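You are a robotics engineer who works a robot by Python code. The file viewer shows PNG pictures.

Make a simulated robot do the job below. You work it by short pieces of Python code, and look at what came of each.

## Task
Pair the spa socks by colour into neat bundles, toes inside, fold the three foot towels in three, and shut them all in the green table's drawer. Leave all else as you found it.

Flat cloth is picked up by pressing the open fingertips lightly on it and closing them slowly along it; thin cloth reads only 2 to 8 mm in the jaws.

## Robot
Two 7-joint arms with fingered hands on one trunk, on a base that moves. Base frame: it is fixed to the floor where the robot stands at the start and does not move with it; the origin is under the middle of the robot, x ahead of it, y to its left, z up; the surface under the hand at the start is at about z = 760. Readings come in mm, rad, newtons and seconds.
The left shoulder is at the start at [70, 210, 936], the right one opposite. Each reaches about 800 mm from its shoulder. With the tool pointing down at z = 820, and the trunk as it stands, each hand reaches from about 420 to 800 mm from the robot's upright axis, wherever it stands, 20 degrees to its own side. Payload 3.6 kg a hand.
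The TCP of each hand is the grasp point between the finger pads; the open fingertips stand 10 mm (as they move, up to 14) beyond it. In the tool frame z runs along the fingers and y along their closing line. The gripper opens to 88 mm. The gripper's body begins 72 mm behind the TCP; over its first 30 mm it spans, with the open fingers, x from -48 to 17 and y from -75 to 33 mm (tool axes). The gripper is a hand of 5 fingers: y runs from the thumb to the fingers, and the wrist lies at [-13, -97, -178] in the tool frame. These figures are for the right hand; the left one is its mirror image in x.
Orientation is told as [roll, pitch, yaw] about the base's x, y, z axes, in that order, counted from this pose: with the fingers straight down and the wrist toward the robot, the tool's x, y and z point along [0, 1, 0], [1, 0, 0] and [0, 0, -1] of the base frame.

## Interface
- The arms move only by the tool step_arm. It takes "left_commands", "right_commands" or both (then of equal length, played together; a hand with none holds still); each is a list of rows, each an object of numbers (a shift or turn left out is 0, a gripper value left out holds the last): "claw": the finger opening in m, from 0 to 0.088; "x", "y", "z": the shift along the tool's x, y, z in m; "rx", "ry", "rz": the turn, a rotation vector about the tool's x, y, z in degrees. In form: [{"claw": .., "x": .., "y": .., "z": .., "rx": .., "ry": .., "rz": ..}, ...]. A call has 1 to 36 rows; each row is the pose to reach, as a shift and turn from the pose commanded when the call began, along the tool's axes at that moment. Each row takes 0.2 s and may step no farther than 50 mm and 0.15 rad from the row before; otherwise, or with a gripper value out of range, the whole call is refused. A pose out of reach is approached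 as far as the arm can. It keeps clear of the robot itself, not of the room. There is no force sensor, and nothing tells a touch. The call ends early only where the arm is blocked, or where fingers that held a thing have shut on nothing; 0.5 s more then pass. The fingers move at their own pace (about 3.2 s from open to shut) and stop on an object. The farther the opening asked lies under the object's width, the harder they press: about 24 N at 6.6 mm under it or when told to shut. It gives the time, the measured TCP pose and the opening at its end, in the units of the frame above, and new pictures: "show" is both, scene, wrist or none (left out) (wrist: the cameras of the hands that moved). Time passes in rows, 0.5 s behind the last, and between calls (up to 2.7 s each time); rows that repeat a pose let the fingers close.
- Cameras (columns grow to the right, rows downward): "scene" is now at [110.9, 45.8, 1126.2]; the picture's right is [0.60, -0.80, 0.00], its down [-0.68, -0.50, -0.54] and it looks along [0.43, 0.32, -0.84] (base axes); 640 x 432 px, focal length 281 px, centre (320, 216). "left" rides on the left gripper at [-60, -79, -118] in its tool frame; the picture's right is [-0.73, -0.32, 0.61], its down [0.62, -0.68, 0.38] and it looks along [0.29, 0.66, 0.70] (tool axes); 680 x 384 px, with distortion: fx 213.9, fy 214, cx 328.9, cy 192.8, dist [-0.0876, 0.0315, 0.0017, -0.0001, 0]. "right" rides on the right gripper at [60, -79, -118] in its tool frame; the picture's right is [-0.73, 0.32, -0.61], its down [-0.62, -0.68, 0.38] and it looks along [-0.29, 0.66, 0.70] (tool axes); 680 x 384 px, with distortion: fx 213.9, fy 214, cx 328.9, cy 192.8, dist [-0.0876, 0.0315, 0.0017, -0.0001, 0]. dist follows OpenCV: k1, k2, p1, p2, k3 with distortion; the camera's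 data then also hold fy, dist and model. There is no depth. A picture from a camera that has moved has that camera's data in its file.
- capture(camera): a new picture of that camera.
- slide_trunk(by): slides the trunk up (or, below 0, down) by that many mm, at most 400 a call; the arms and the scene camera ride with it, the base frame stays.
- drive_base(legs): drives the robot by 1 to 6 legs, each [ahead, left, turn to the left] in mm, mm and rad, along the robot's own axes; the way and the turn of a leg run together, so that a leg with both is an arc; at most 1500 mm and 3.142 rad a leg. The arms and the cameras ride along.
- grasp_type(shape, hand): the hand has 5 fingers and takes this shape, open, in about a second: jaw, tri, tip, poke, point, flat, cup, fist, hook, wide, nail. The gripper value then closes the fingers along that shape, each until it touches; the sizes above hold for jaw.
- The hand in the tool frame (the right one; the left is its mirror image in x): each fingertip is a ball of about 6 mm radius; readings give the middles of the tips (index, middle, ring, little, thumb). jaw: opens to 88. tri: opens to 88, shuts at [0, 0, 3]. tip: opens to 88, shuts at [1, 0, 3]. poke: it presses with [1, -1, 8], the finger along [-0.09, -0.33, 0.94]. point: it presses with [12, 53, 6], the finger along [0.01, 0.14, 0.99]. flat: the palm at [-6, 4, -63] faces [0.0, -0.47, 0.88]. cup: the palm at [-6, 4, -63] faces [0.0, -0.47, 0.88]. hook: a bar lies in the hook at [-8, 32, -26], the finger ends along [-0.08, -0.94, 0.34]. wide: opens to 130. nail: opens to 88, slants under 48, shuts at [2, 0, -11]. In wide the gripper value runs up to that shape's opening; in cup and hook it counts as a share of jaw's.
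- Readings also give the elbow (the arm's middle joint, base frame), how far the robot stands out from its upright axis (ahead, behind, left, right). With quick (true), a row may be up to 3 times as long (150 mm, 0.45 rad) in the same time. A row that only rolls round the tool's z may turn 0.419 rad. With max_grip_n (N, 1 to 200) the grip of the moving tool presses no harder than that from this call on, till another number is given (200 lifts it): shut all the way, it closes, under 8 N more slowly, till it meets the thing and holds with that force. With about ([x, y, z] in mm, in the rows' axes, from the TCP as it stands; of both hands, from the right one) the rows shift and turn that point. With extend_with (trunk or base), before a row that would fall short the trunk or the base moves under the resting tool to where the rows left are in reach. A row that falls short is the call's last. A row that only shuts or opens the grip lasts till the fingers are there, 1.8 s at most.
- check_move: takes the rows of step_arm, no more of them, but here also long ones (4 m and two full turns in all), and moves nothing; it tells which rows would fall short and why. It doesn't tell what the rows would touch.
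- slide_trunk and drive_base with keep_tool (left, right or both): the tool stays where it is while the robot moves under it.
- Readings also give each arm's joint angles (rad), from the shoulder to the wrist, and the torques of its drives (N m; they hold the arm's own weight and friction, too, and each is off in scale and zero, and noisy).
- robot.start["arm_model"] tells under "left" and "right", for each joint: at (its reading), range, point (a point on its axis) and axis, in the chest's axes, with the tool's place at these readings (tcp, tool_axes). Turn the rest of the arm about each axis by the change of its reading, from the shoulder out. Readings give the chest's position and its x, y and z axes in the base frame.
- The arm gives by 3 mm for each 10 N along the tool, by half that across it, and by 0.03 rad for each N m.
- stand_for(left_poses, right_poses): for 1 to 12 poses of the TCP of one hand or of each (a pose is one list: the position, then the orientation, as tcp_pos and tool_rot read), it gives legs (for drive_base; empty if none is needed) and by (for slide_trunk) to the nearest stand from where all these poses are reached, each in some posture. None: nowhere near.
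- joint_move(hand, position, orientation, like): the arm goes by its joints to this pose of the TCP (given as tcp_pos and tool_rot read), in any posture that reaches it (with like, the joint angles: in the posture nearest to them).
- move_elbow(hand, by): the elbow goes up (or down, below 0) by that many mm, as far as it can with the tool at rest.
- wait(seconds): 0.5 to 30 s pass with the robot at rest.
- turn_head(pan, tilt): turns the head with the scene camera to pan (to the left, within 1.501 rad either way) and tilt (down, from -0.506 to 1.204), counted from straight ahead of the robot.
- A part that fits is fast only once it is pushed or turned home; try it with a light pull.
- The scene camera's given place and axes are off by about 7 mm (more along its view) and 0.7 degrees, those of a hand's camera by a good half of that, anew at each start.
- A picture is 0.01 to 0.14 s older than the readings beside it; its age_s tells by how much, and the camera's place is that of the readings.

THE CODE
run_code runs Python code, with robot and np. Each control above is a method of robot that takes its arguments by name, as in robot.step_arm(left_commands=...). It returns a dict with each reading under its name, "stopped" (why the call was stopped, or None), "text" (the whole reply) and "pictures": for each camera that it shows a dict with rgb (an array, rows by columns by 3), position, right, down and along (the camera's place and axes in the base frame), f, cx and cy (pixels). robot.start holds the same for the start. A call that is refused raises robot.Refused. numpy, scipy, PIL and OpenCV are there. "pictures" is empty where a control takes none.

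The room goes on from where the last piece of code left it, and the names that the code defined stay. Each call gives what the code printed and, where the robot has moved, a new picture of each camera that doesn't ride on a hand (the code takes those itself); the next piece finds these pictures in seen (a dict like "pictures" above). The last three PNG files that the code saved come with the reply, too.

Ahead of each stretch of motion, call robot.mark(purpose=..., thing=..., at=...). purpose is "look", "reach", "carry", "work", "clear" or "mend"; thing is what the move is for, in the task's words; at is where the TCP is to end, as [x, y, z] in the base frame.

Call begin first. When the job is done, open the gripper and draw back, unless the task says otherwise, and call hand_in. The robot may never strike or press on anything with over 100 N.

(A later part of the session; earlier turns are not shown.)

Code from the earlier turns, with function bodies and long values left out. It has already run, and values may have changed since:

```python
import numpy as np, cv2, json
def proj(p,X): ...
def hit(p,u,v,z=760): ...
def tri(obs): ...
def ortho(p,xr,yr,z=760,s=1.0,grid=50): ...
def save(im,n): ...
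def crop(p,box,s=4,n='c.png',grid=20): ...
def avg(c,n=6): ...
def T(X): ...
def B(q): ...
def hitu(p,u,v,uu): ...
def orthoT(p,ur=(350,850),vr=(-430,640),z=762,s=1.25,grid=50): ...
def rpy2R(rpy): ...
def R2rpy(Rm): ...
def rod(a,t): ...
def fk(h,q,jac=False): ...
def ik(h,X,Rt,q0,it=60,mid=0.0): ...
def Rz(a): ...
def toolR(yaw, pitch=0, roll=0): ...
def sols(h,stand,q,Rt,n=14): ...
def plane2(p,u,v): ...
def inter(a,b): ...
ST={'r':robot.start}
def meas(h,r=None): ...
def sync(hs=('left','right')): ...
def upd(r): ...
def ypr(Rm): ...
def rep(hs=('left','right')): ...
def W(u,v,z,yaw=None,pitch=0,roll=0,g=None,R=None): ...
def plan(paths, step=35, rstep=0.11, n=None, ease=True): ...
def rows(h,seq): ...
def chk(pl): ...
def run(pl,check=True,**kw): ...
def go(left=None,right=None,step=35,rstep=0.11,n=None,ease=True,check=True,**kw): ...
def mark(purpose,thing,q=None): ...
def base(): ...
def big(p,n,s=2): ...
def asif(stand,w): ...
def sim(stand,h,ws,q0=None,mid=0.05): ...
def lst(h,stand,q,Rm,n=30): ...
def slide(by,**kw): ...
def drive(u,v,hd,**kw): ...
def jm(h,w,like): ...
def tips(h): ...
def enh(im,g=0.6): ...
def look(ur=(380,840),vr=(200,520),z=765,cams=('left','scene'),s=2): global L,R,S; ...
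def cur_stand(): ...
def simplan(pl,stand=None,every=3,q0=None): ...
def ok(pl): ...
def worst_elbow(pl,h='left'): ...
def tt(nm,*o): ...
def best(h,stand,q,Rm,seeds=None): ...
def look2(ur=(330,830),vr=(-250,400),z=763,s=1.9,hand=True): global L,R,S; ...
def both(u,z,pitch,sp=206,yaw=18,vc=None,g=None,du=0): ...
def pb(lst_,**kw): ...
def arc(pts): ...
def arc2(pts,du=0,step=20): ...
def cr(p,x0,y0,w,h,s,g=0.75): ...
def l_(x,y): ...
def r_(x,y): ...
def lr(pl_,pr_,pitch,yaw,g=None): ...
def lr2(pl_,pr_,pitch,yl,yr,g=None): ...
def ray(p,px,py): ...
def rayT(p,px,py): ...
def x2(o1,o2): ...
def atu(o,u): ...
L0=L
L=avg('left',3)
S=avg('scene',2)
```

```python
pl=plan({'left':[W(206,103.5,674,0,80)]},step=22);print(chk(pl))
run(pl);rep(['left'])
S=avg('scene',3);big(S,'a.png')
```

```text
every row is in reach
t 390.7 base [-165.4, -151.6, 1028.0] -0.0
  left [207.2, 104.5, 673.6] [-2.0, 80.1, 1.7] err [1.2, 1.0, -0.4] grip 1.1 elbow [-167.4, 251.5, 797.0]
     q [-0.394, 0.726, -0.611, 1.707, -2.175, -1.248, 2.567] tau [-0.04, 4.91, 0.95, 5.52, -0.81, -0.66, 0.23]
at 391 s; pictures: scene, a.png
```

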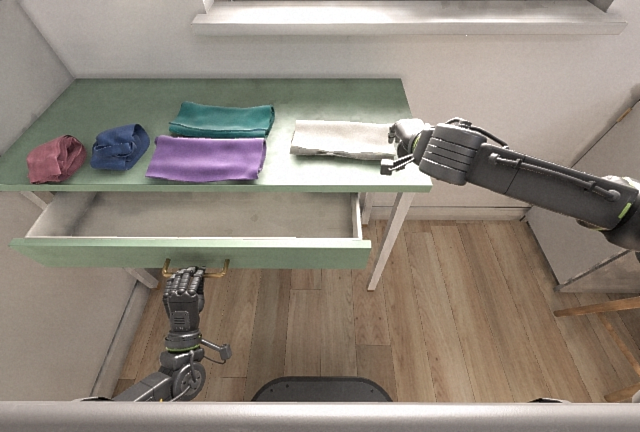

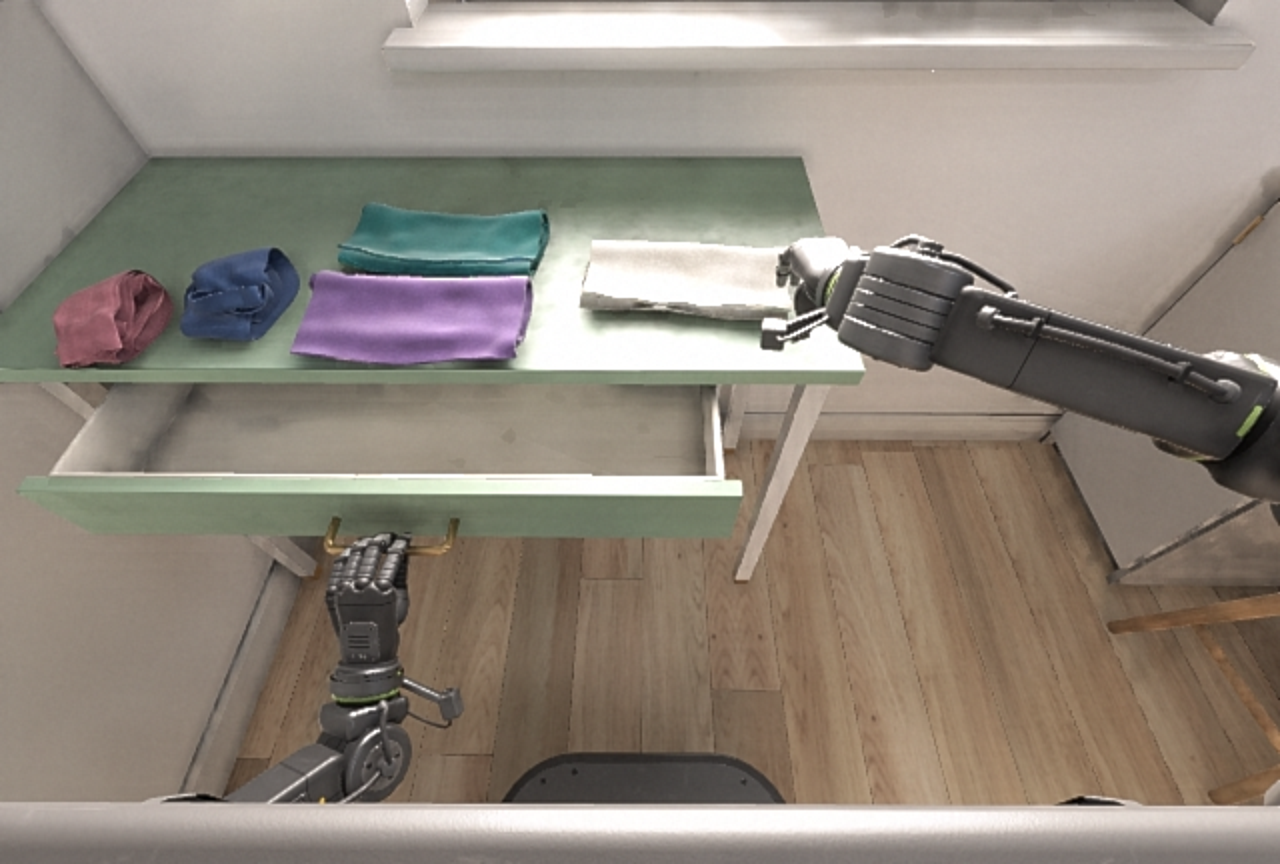

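```python
L=avg('left',3);save(cv2.resize(enh(L['rgb'],0.6),None,fx=1.8,fy=1.8,interpolation=cv2.INTER_CUBIC),'a.png')
R=avg('right',3);save(cv2.resize(enh(R['rgb'],0.8),None,fx=1.8,fy=1.8,interpolation=cv2.INTER_CUBIC),'b.png')
def s_(x,y): return (S,x/2-.25,y/2-.25)
for nm,p in [('panel top front R',(742,494)),('panel top back R',(738,481)),('panel top front L',(20,489)),('inner front R',(712,474)),('inner front L',(62,470)),('side R',(706,400)),('side L',(105,400))]:
    print(nm,[T(hit(*s_(*p),z)).round().tolist() for z in (730,720)])
for nm,p in [('floor L',(190,390)),('floor L2',(146,468)),('floor R',(700,390)),('floor R2',(706,470))]:
    print(nm,[T(hit(*s_(*p),z)).round().tolist() for z in (660,650,640)])
```

```text
panel top front R [[238.0, -252.0, 730.0], [243.0, -254.0, 720.0]]
panel top back R [[252.0, -250.0, 730.0], [258.0, -252.0, 720.0]]
panel top front L [[245.0, 471.0, 730.0], [251.0, 484.0, 720.0]]
inner front R [[261.0, -224.0, 730.0], [267.0, -225.0, 720.0]]
inner front L [[267.0, 443.0, 730.0], [273.0, 455.0, 720.0]]
side R [[358.0, -224.0, 730.0], [366.0, -226.0, 720.0]]
side L [[359.0, 449.0, 730.0], [367.0, 461.0, 720.0]]
floor L [[432.0, 433.0, 660.0], [440.0, 444.0, 650.0], [448.0, 454.0, 640.0]]
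floor L2 [[313.0, 430.0, 660.0], [319.0, 440.0, 650.0], [325.0, 450.0, 640.0]]
floor R [[430.0, -228.0, 660.0], [439.0, -230.0, 650.0], [447.0, -231.0, 640.0]]
floor R2 [[309.0, -228.0, 660.0], [315.0, -229.0, 650.0], [321.0, -230.0, 640.0]]
at 391 s; pictures: a.png, b.png
```

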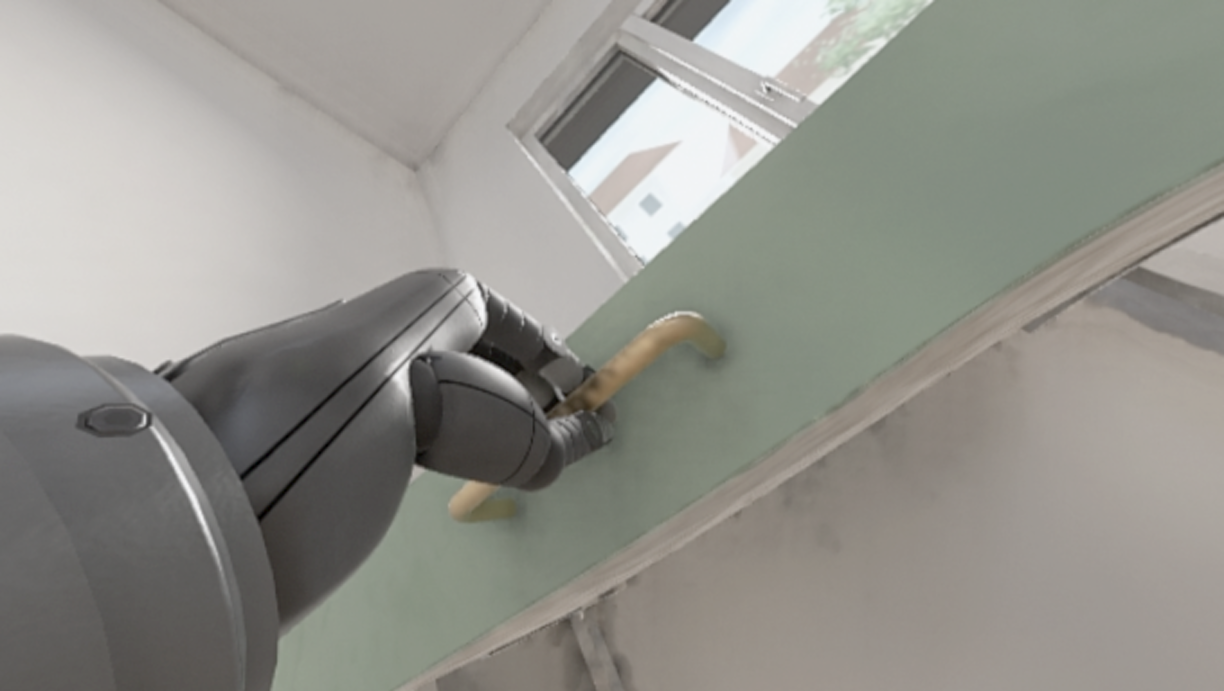

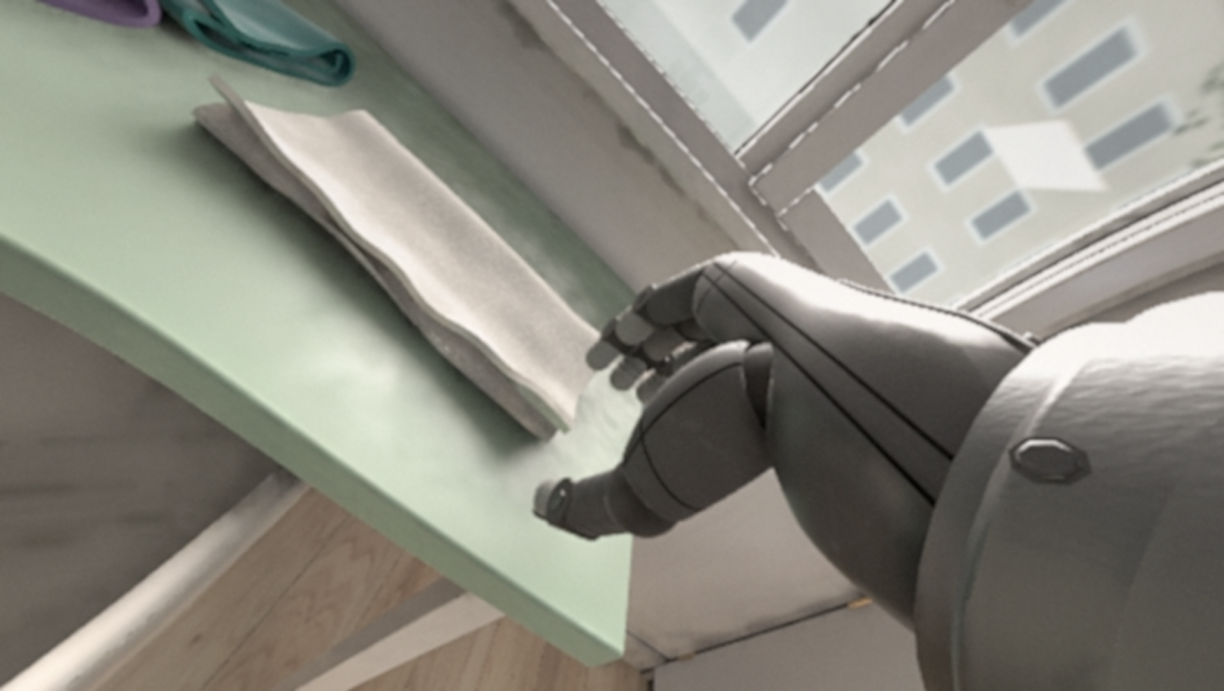

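```python
mark('work','drawer',(110,104,674))
for u in (176,156,138,120,102):
    go(left=[W(u,104,673.5,0,80)],step=9,ease=False)
    X,_=meas('left');e=T(X)[0]-u;print(u,round(e,1),ST['r']['left_grip_width'],ST['r']['left_joint torques'])
    if e>3.2 or ST['r']['left_grip_width']>4: break
rep(['left'])
S=avg('scene',3);big(S,'a.png')
```

```text
176 1.0 1.1 [-1.82, 4.78, 0.04, 4.43, -0.74, -0.52, 0.27]
156 0.7 0.7 [-2.06, 3.71, 0.24, 4.48, -0.7, -0.63, 0.25]
138 0.8 0.4 [-2.39, 4.45, 0.04, 4.27, -0.59, -0.53, 0.26]
120 1.0 0.0 [-3.52, 3.22, 0.02, 4.16, -0.71, -0.79, 0.15]
102 0.8 0.0 [-3.27, 3.52, -0.42, 4.02, -0.84, -0.65, 0.24]
t 396.2 base [-165.4, -151.6, 1027.1] -0.0
  left [102.8, 104.9, 673.4] [-1.1, 80.2, 0.7] err [0.8, 0.9, -0.1] grip 0.0 elbow [-244.9, 239.8, 825.0]
     q [-0.738, 0.667, -0.461, 1.777, -2.388, -1.361, 2.644] tau [-3.27, 3.52, -0.42, 4.02, -0.84, -0.65, 0.24]
at 396 s; pictures: scene, a.png
```

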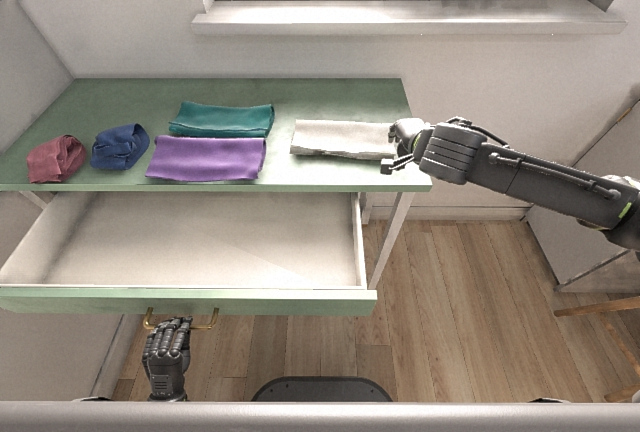

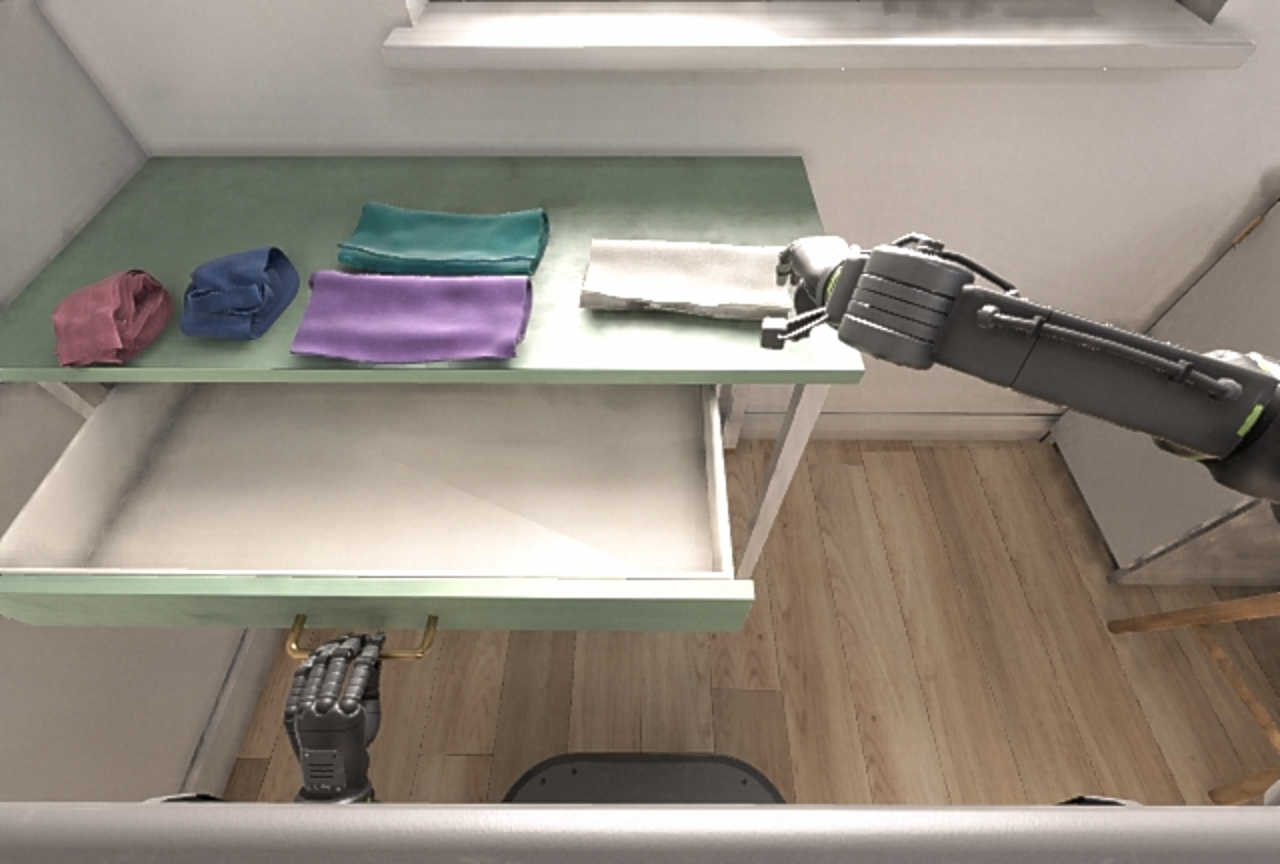

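```python
p1=plan({'left':[W(102,104,674,0,80,g=0.034)]},n=5,ease=False)
wl=[W(70,106,676,0,76,g=0.036),W(72,110,745,-4,58),W(140,80,805,-10,38),W(300,-20,830,-12,22,g=0.046),W(440,-115,812,-12,10,g=0.046)]
p2=plan({'left':wl},step=32,rstep=0.12)
print(chk(p2),len(p2['left']));simplan(p2,every=3)
```

```text
left hand would fall short: row 11, 12, 13, 14, 15, 16, 17, 18, 19, 20, 21, 22, 23, 24, 25 (row 11: joint 1, 4, 6 at its end (1 is at the shoulder); short by 34.0 mm and 0.122 rad; another posture of the arm reaches the last pose; with extend_with the robot looks for a place from which the rows are in reach) 25
    left [98.0, 104.0, 674.0] [-0.0, 80.0, 0.0] e0 elb [-247.0, 237.0, 828.0] wr [-94.0, 117.0, 610.0] [-0.75, 0.67, -0.46, 1.78, -2.38, -1.36, 2.64]
    left [77.0, 105.0, 674.0] [0.0, 78.0, -0.0] e0 elb [-259.0, 242.0, 842.0] wr [-118.0, 118.0, 618.0] [-0.82, 0.69, -0.46, 1.81, -2.38, -1.38, 2.63]
    left [70.0, 107.0, 684.0] [-1.0, 72.0, 0.0] e0 elb [-266.0, 260.0, 869.0] wr [-129.0, 123.0, 649.0] [-0.93, 0.76, -0.42, 1.94, -2.3, -1.29, 2.57]
    left [81.0, 106.0, 765.0] [-6.0, 52.0, 0.0] e8 elb [-144.0, 358.0, 977.0] wr [-115.0, 133.0, 791.0] [-1.12, 1.4, -0.47, 2.48, -1.73, -1.38, 2.16]
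    left [157.0, 72.0, 810.0] [-10.0, 36.0, 0.0] e92 elb [15.0, 343.0, 1057.0] wr [-7.0, 168.0, 824.0] [-1.08, 1.97, -0.26, 2.48, -1.3, -1.38, 2.45]
    left [234.0, 24.0, 825.0] [-11.0, 28.0, 0.0] e73 elb [-8.0, 351.0, 998.0] wr [122.0, 101.0, 916.0] [1.31, 1.35, -1.8, 2.48, -0.04, -0.83, 1.57]
    left [312.0, -28.0, 830.0] [-12.0, 21.0, -0.0] e0 elb [98.0, 296.0, 1019.0] wr [164.0, 17.0, 961.0] [1.56, 0.98, -1.84, 2.4, 0.33, -1.19, 1.55]
    left [388.0, -79.0, 823.0] [-12.0, 14.0, -0.0] e0 elb [157.0, 232.0, 1030.0] wr [255.0, -37.0, 971.0] [1.6, 0.7, -1.8, 2.02, 0.59, -1.09, 1.44]
    left [440.0, -115.0, 812.0] [-12.0, 10.0, -0.0] e0 elb [187.0, 178.0, 1030.0] wr [319.0, -76.0, 970.0] [1.6, 0.49, -1.79, 1.69, 0.77, -1.0, 1.31]
at 396 s; pictures: scene
```

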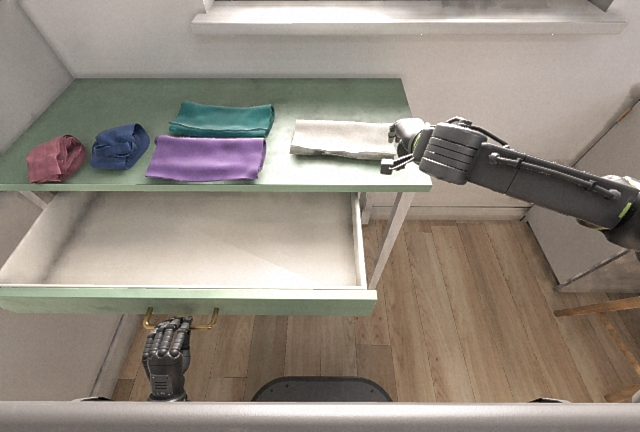

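```python
mark('clear','drawer handle',(70,106,805))
pl=plan({'left':[W(102,104,674,0,80,g=0.03),W(70,106,675,0,77,g=0.036)]},step=16);print(chk(pl))
run(pl)
L=avg('left',2);save(cv2.resize(enh(L['rgb'],0.7),None,fx=1.4,fy=1.4),'a.png');rep(['left']);print(tips('left'))
```

```text
every row is in reach
t 399.5 base [-165.4, -151.6, 1027.1] -0.0
  left [70.1, 105.9, 674.4] [-0.0, 77.1, -0.2] err [0.1, -0.1, -0.6] grip 36.3 elbow [-260.0, 247.8, 846.0]
     q [-0.841, 0.7, -0.468, 1.822, -2.375, -1.391, 2.618] tau [-3.85, 4.14, 0.35, 3.87, -0.38, -0.65, 0.01]
[[ 78.3 101.3 696.7]
 [ 78.5 114.7 697.6]
 [ 76.3 130.  697.5]
 [ 66.4 142.  701.9]
 [ 66.4 106.4 651. ]]
at 399 s; pictures: scene, a.png
```

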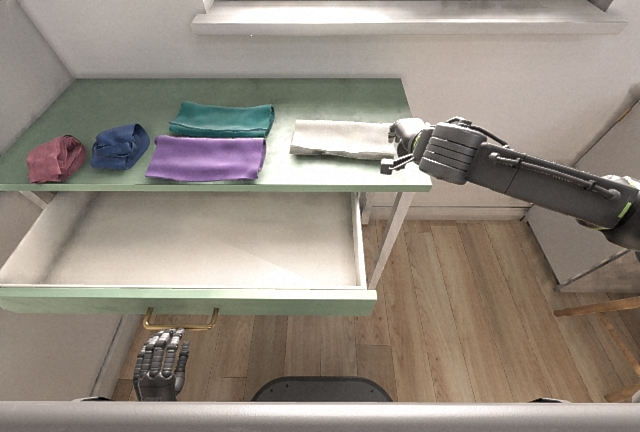

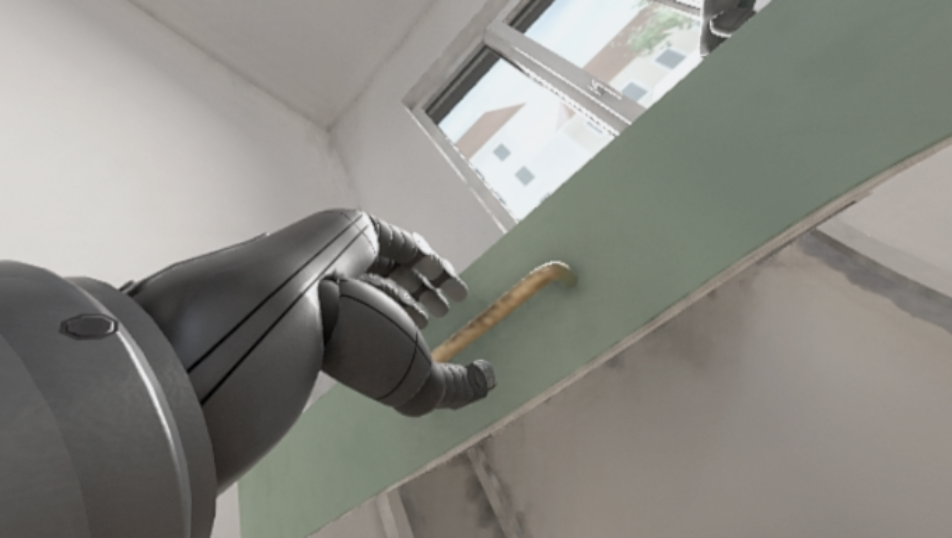

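```python
r=slide(135,keep_tool='right');print(r['stopped']);rep()
wl=[W(180,90,815,-4,55),W(310,-10,828,-10,28,g=0.046),W(445,-118,812,-12,10,g=0.046)]
p2=plan({'left':wl},step=35,rstep=0.12)
print(chk(p2),len(p2['left']));simplan(p2,every=3)
```

```text
None
t 402.0 base [-165.4, -151.6, 1161.7] -0.0
  left [70.1, 106.3, 808.6] [-0.1, 77.1, -0.2] err [0.0, 0.0, 0.0] grip 36.3 elbow [-262.9, 245.7, 980.0]
     q [-0.846, 0.688, -0.452, 1.82, -2.386, -1.384, 2.63] tau [-3.93, 4.17, 0.92, 3.84, -0.21, -0.53, -0.01]
  right [397.7, -304.3, 826.2] [4.3, 20.1, -0.2] err [0.0, 0.0, 0.0] grip 48.5 elbow [87.6, -564.9, 1025.0]
     q [0.918, 0.82, -1.415, 1.881, 0.049, -0.998, 1.398] tau [9.52, 4.71, 5.03, 2.58, -0.69, 0.05, -0.01]
every row is in reach 15
    left [82.0, 107.0, 809.0] [-1.0, 75.0, 0.0] e0 elb [-259.0, 248.0, 983.0] wr [-114.0, 122.0, 762.0] [-0.85, 0.71, -0.44, 1.85, -2.34, -1.32, 2.62]
    left [173.0, 93.0, 814.0] [-4.0, 56.0, 0.0] e0 elb [-239.0, 259.0, 978.0] wr [-28.0, 118.0, 832.0] [-0.78, 0.74, -0.29, 2.12, -1.93, -0.73, 2.34]
    left [257.0, 37.0, 824.0] [-8.0, 39.0, 0.0] e0 elb [-157.0, 252.0, 932.0] wr [72.0, 74.0, 900.0] [-0.37, 0.73, -0.41, 2.24, -0.74, -0.61, 1.25]
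    left [336.0, -30.0, 827.0] [-10.0, 25.0, 0.0] e0 elb [-19.0, 225.0, 916.0] wr [179.0, 11.0, 949.0] [0.22, 0.64, -0.73, 2.09, -0.13, -0.97, 0.88]
    left [416.0, -94.0, 818.0] [-12.0, 14.0, 0.0] e0 elb [77.0, 148.0, 924.0] wr [284.0, -55.0, 967.0] [0.56, 0.37, -0.83, 1.68, 0.12, -1.08, 0.71]
    left [445.0, -118.0, 812.0] [-12.0, 10.0, 0.0] e0 elb [107.0, 114.0, 938.0] wr [324.0, -79.0, 970.0] [0.67, 0.26, -0.85, 1.47, 0.18, -1.08, 0.66]
at 402 s; pictures: scene
```

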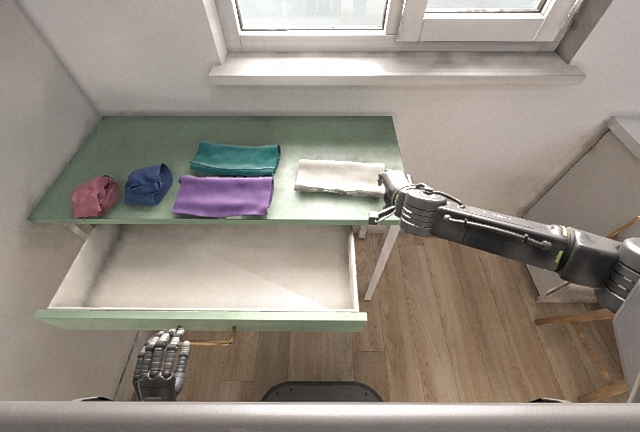

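```python
wl=[W(180,90,815,-4,55),W(310,-10,828,-10,28,g=0.046),W(420,-100,820,-12,13,g=0.046),W(474,-122,806,-12,8,g=0.046)]
wr=[W(402,-303,826,4,20),W(415,-298,825,4,18),W(435,-290,818,4,13),W(458,-284,806,4,8,g=0.046)]
pl=plan({'left':wl,'right':wr},step=35,rstep=0.12);print(chk(pl))
mark('reach','grey foot towel',(474,-122,806))
run(pl);rep();print(tips('left'),tips('right'))
look2((380,660),(-420,10),772,2.6)
save(np.vstack([enh(orthoT(L,(400,560),(-360,-50),768,3,grid=20),1.1),enh(orthoT(R,(400,560),(-360,-50),768,3,grid=20),1.1)]),'c.png')
```

```text
every row is in reach
t 406.4 base [-165.4, -151.6, 1162.3] -0.0
  left [474.6, -121.4, 806.7] [-12.0, 8.2, 0.1] err [0.6, 0.6, 0.7] grip 44.8 elbow [124.5, 94.3, 950.9]
     q [0.742, 0.183, -0.827, 1.297, 0.222, -1.037, 0.592] tau [12.23, -1.06, 3.5, 4.68, -0.14, 0.54, -0.02]
  right [458.4, -284.6, 806.7] [3.7, 8.2, 0.3] err [0.4, -0.6, 0.7] grip 46.6 elbow [138.0, -512.6, 1034.0]
     q [1.054, 0.607, -1.422, 1.504, 0.443, -0.932, 1.141] tau [11.4, 3.19, 5.05, 1.74, -0.6, 0.27, 0.0]
[[ 501.8 -132.7  808. ]
 [ 505.  -118.7  808. ]
 [ 508.  -104.8  809.7]
 [ 510.8  -92.8  821.7]
 [ 446.9 -115.7  801. ]] [[ 487.3 -277.3  807.9]
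 [ 487.8 -291.5  807.6]
 [ 489.4 -305.7  810.8]
 [ 490.2 -317.2  821. ]
 [ 428.9 -286.5  800.5]]
at 406 s; pictures: scene, a.png, b.png, c.png
```

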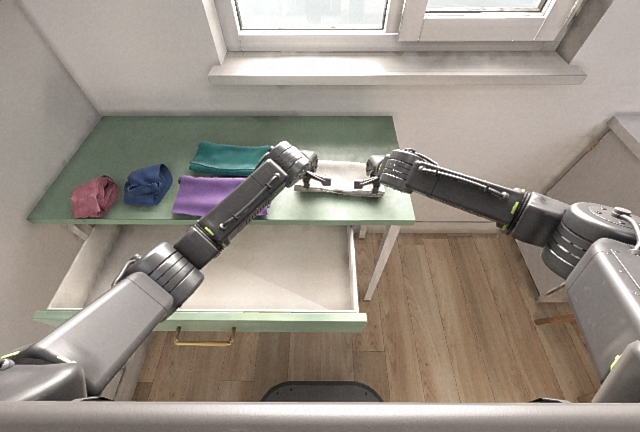

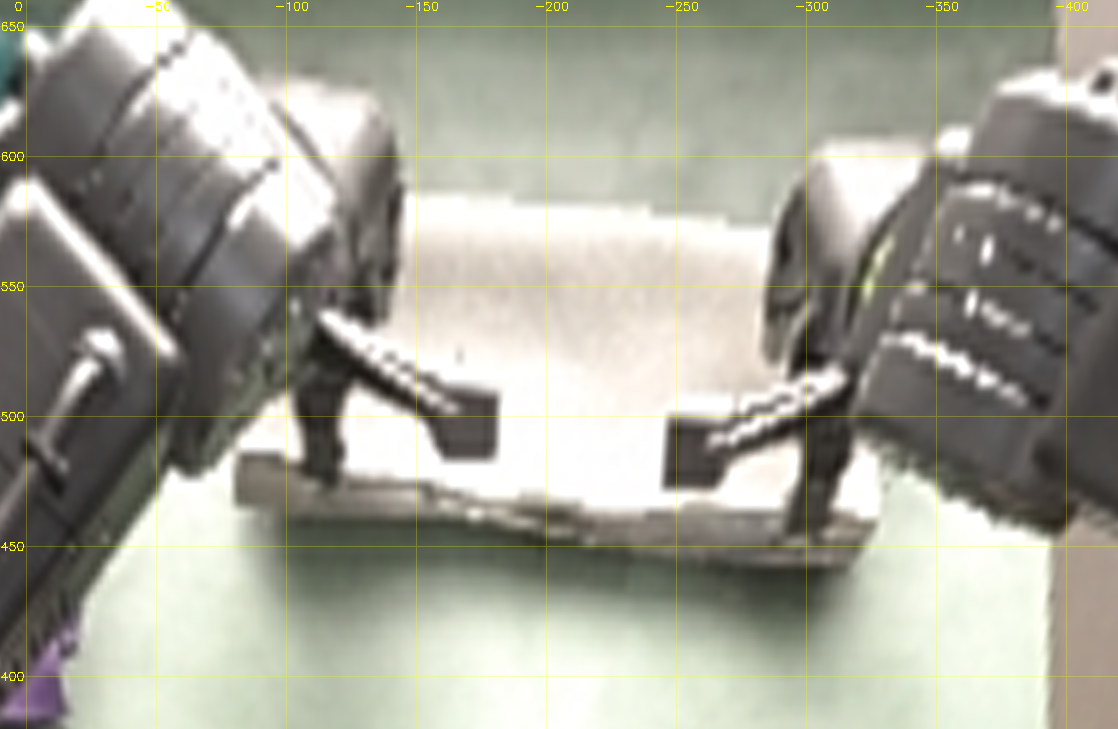

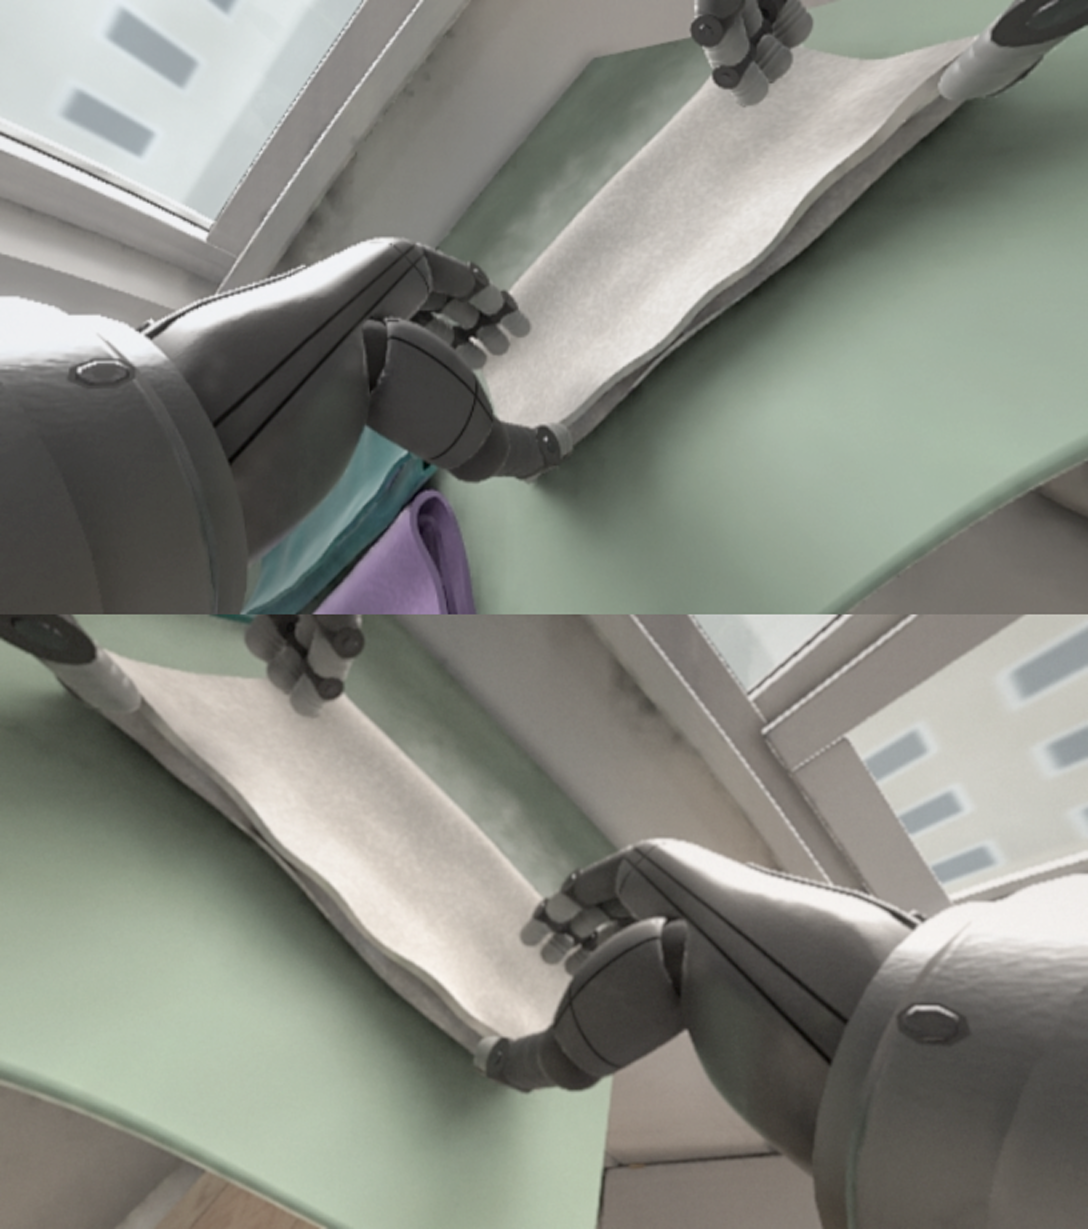

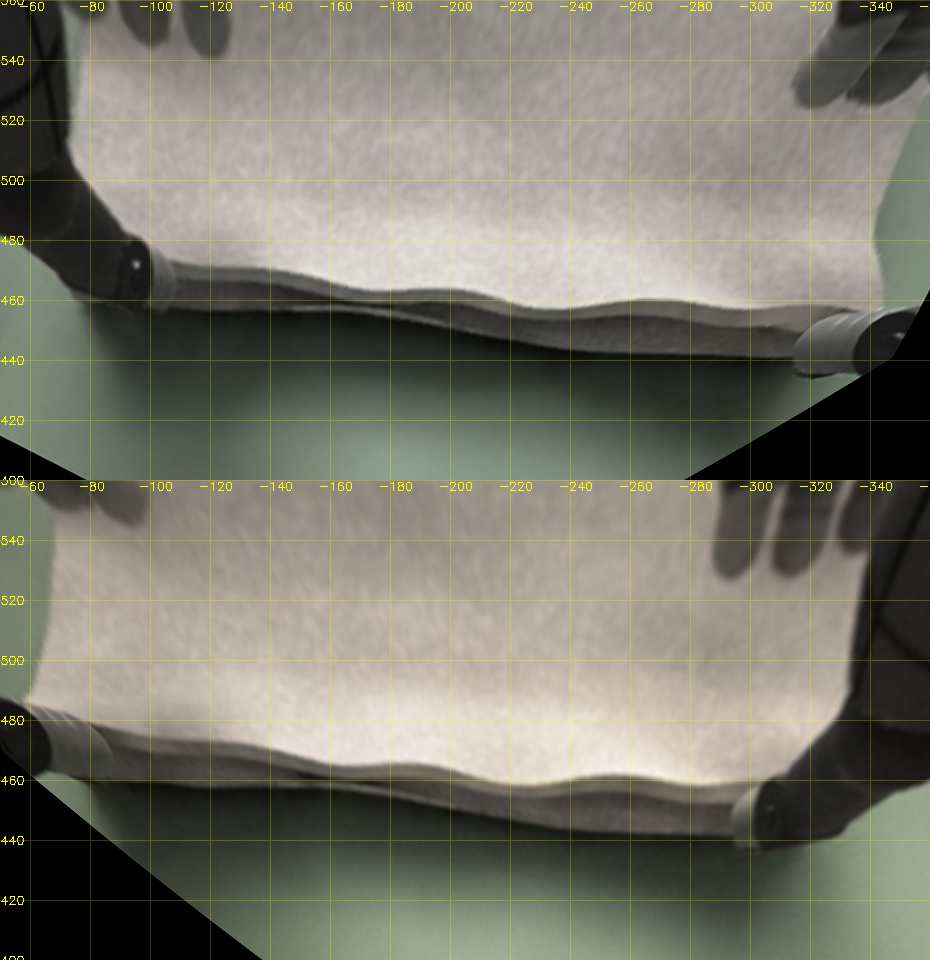

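```python
go(left=[W(477.5,-122,790,-12,8),W(477.5,-122,772.5,-12,8)],right=[W(462.5,-284,790,4,8),W(462.5,-284,772.5,4,8)],step=13)
rep();print(tips('left'),tips('right'))
look2((380,660),(-420,10),772,2.6)
```

```text
t 408.0 base [-165.4, -151.6, 1162.3] -0.0
  left [477.6, -121.0, 774.5] [-12.0, 8.4, 0.1] err [0.1, 1.0, 2.0] grip 44.8 elbow [120.4, 86.3, 946.0]
     q [0.723, 0.155, -0.836, 1.19, 0.194, -0.932, 0.593] tau [10.48, -1.55, 2.55, 3.76, -0.08, 0.22, 0.02]
  right [462.7, -284.8, 774.5] [3.6, 8.4, 0.3] err [0.2, -0.8, 2.0] grip 46.6 elbow [138.6, -500.0, 1022.0]
     q [1.025, 0.564, -1.457, 1.401, 0.396, -0.852, 1.173] tau [9.47, 1.69, 3.46, 1.52, -0.1, 0.09, 0.01]
[[ 505.3 -131.5  776.7]
 [ 508.4 -117.3  775.2]
 [ 511.  -104.4  777.7]
 [ 513.7  -92.3  789.6]
 [ 449.9 -115.2  768.7]] [[ 491.6 -277.6  775.8]
 [ 492.1 -291.8  775.5]
 [ 493.7 -305.9  778.8]
 [ 494.4 -317.4  788.9]
 [ 433.3 -286.7  768.2]]
at 408 s; pictures: scene, a.png, b.png
```

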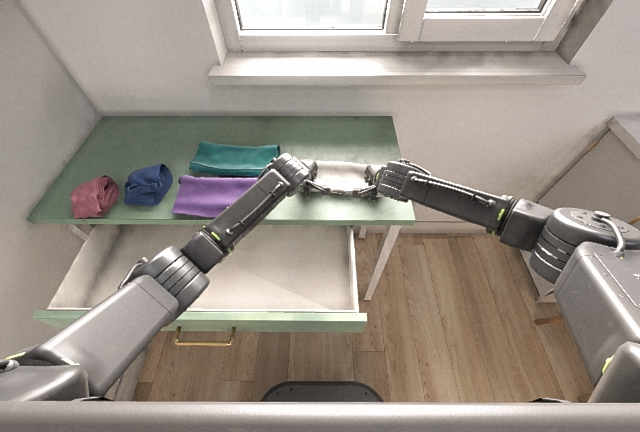

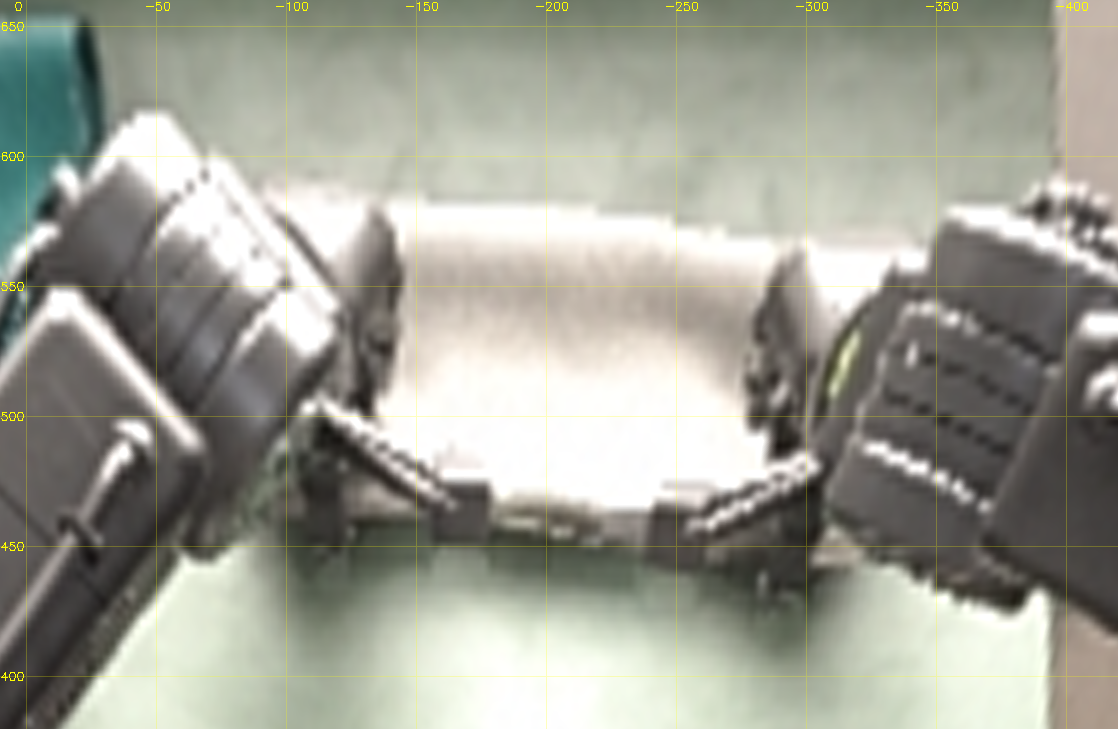

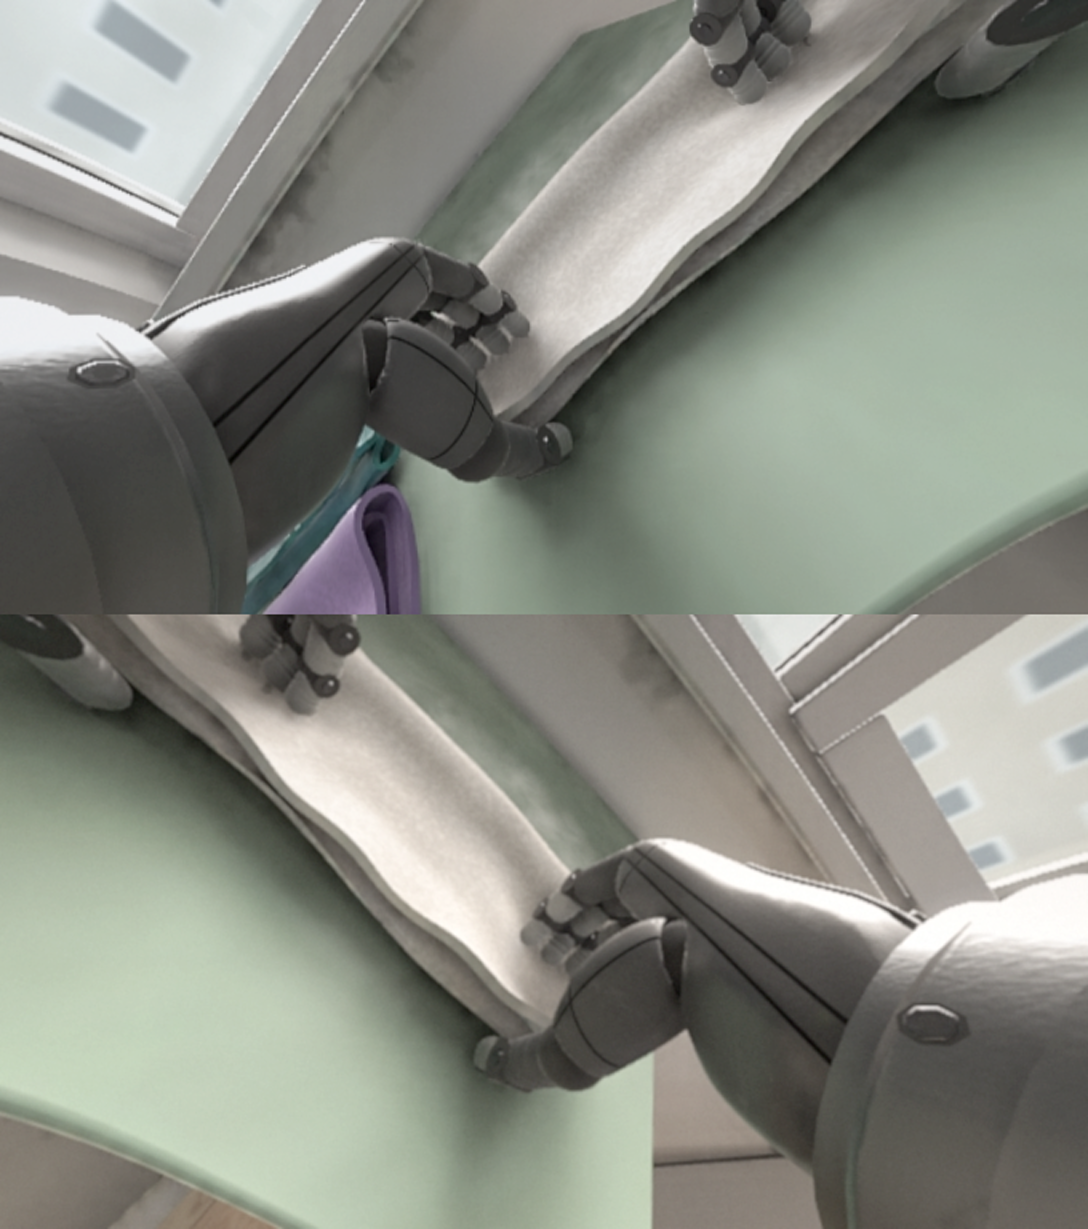

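```python
mark('work','grey foot towel',(480,-122,774))
go(left=[W(479,-122,773.3,-12,13,g=0.024),W(480,-122,774,-12,24,g=0.002)],right=[W(464,-284,773.3,4,13,g=0.024),W(465,-284,774,4,24,g=0.002)],n=12,ease=False)
rep();print(tips('left'),tips('right'))
look2((380,660),(-420,10),772,2.6)
```

```text
t 411.0 base [-165.4, -151.6, 1162.2] -0.0
  left [479.4, -121.4, 776.1] [-12.0, 24.1, -0.0] err [-0.6, 0.6, 2.1] grip 11.5 elbow [85.3, 95.6, 916.0]
     q [0.571, 0.183, -0.791, 1.29, -0.143, -0.693, 0.773] tau [9.76, -0.37, 2.82, 4.42, -0.28, 0.21, 0.06]
  right [465.1, -284.4, 775.5] [3.5, 24.0, 0.4] err [0.1, -0.4, 1.5] grip 11.5 elbow [110.6, -508.4, 990.0]
     q [0.855, 0.592, -1.365, 1.473, -0.117, -0.799, 1.45] tau [8.91, 3.88, 3.8, 2.06, -0.42, 0.02, 0.06]
[[ 493.1 -130.2  778.5]
 [ 495.  -115.5  779.4]
 [ 492.7 -100.9  779. ]
 [ 490.3  -86.9  788.4]
 [ 478.1 -123.7  776.3]] [[ 479.2 -276.5  777.9]
 [ 480.2 -292.1  779.3]
 [ 477.6 -307.1  778.9]
 [ 472.9 -319.5  789. ]
 [ 463.3 -283.   775.5]]
at 411 s; pictures: scene, a.png, b.png
```

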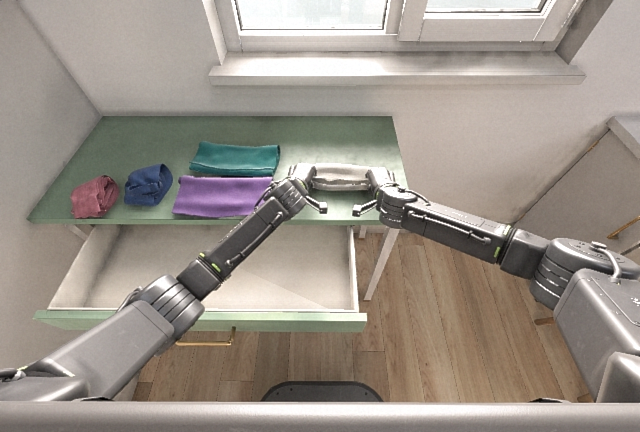

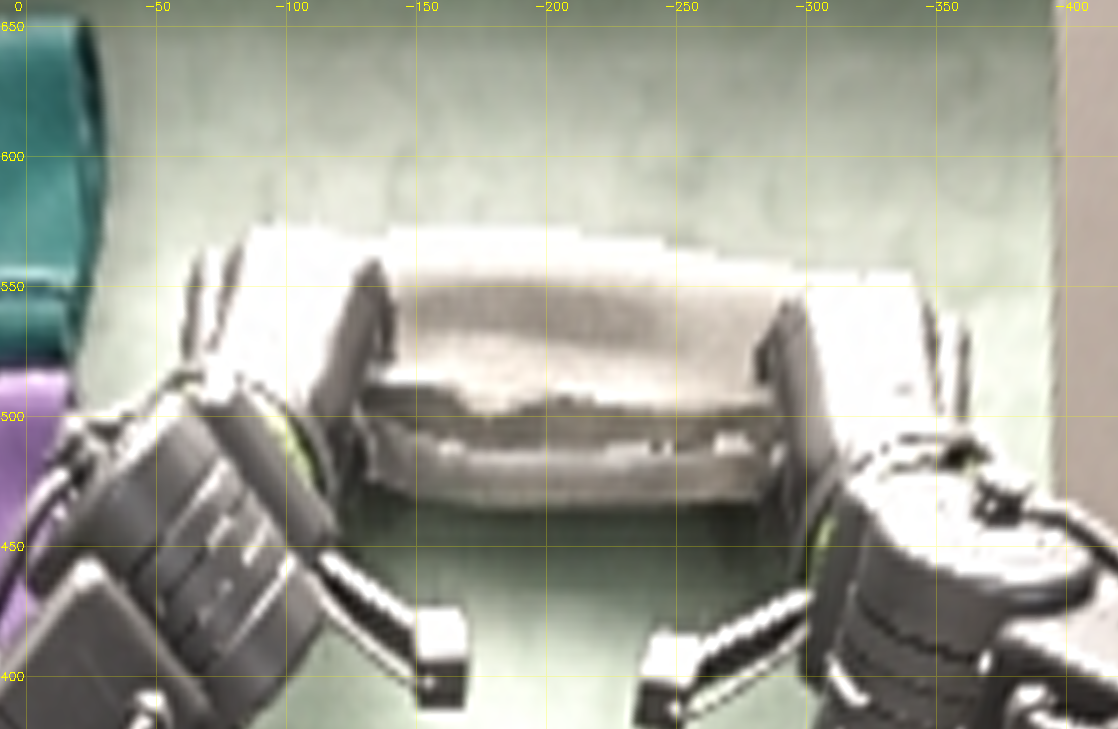

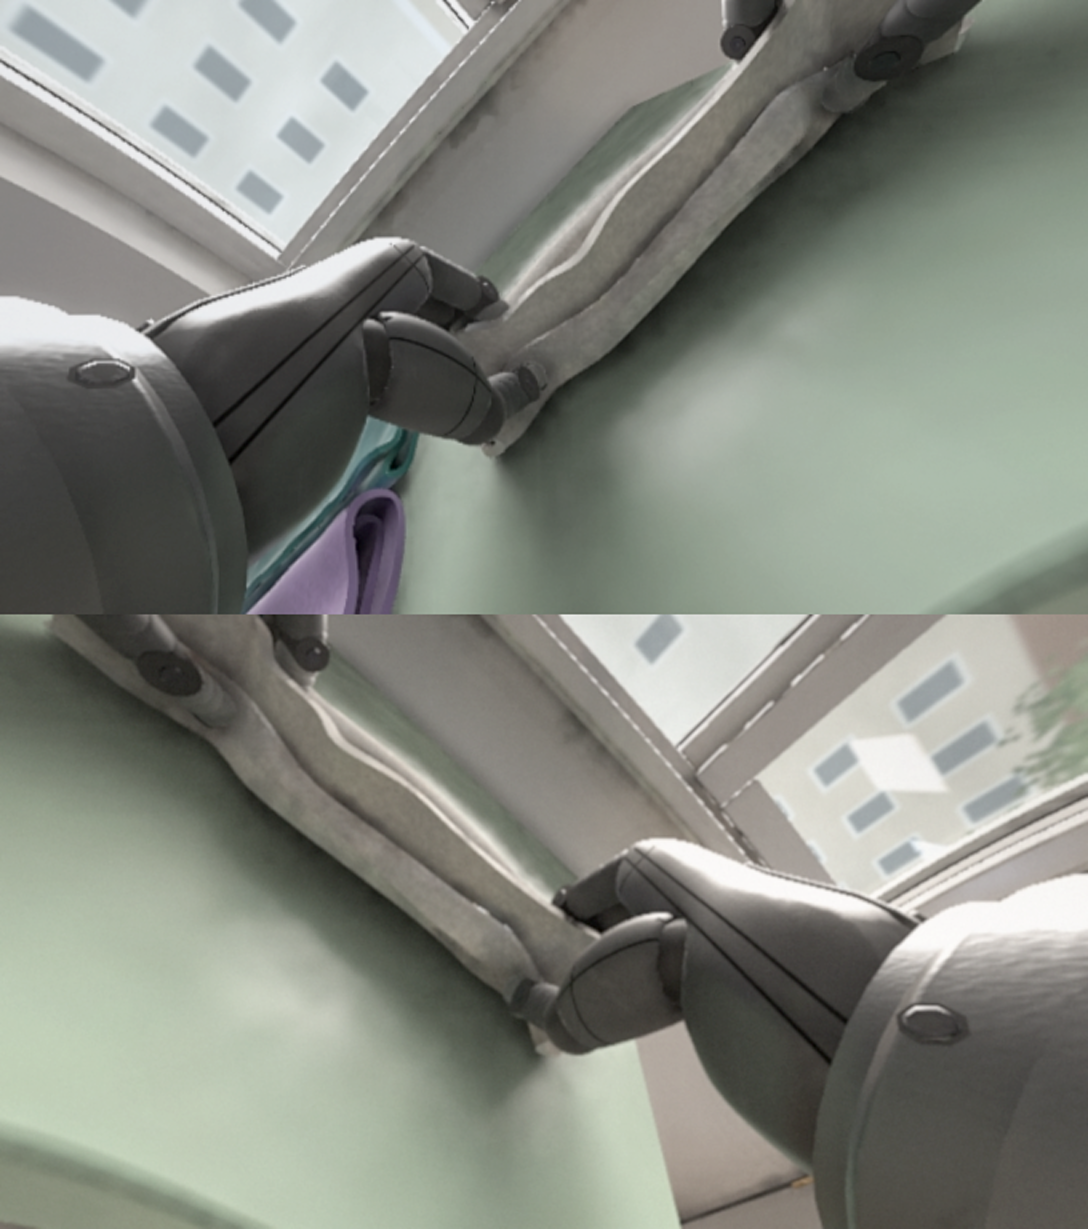

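```python
pl=pb([lr2((470,-116,796),(457,-278,796),27,-11,5),lr2((400,-70,806),(396,-232,806),28,-9,7)],step=22);print(chk(pl))
mark('carry','grey foot towel',(250,8,665))
run(pl);rep()
look2((130,660),(-420,110),772,2.0)
```

```text
every row is in reach
t 413.0 base [-165.4, -151.6, 1162.1] -0.0
  left [399.9, -68.5, 807.1] [-9.1, 28.2, 0.2] err [-0.1, 1.5, 1.1] grip 5.9 elbow [13.9, 163.0, 894.0]
     q [0.314, 0.405, -0.731, 1.794, -0.255, -0.852, 0.852] tau [8.43, 1.09, 2.91, 5.35, -0.25, 0.46, 0.0]
  right [396.3, -232.6, 806.2] [6.8, 28.1, -0.1] err [0.3, -0.6, 0.2] grip 10.0 elbow [92.2, -517.3, 977.0]
     q [0.778, 0.627, -1.382, 1.801, -0.26, -1.035, 1.471] tau [9.3, 2.37, 4.48, 3.05, -0.84, 0.19, 0.0]
at 413 s; pictures: scene, a.png, b.png
```

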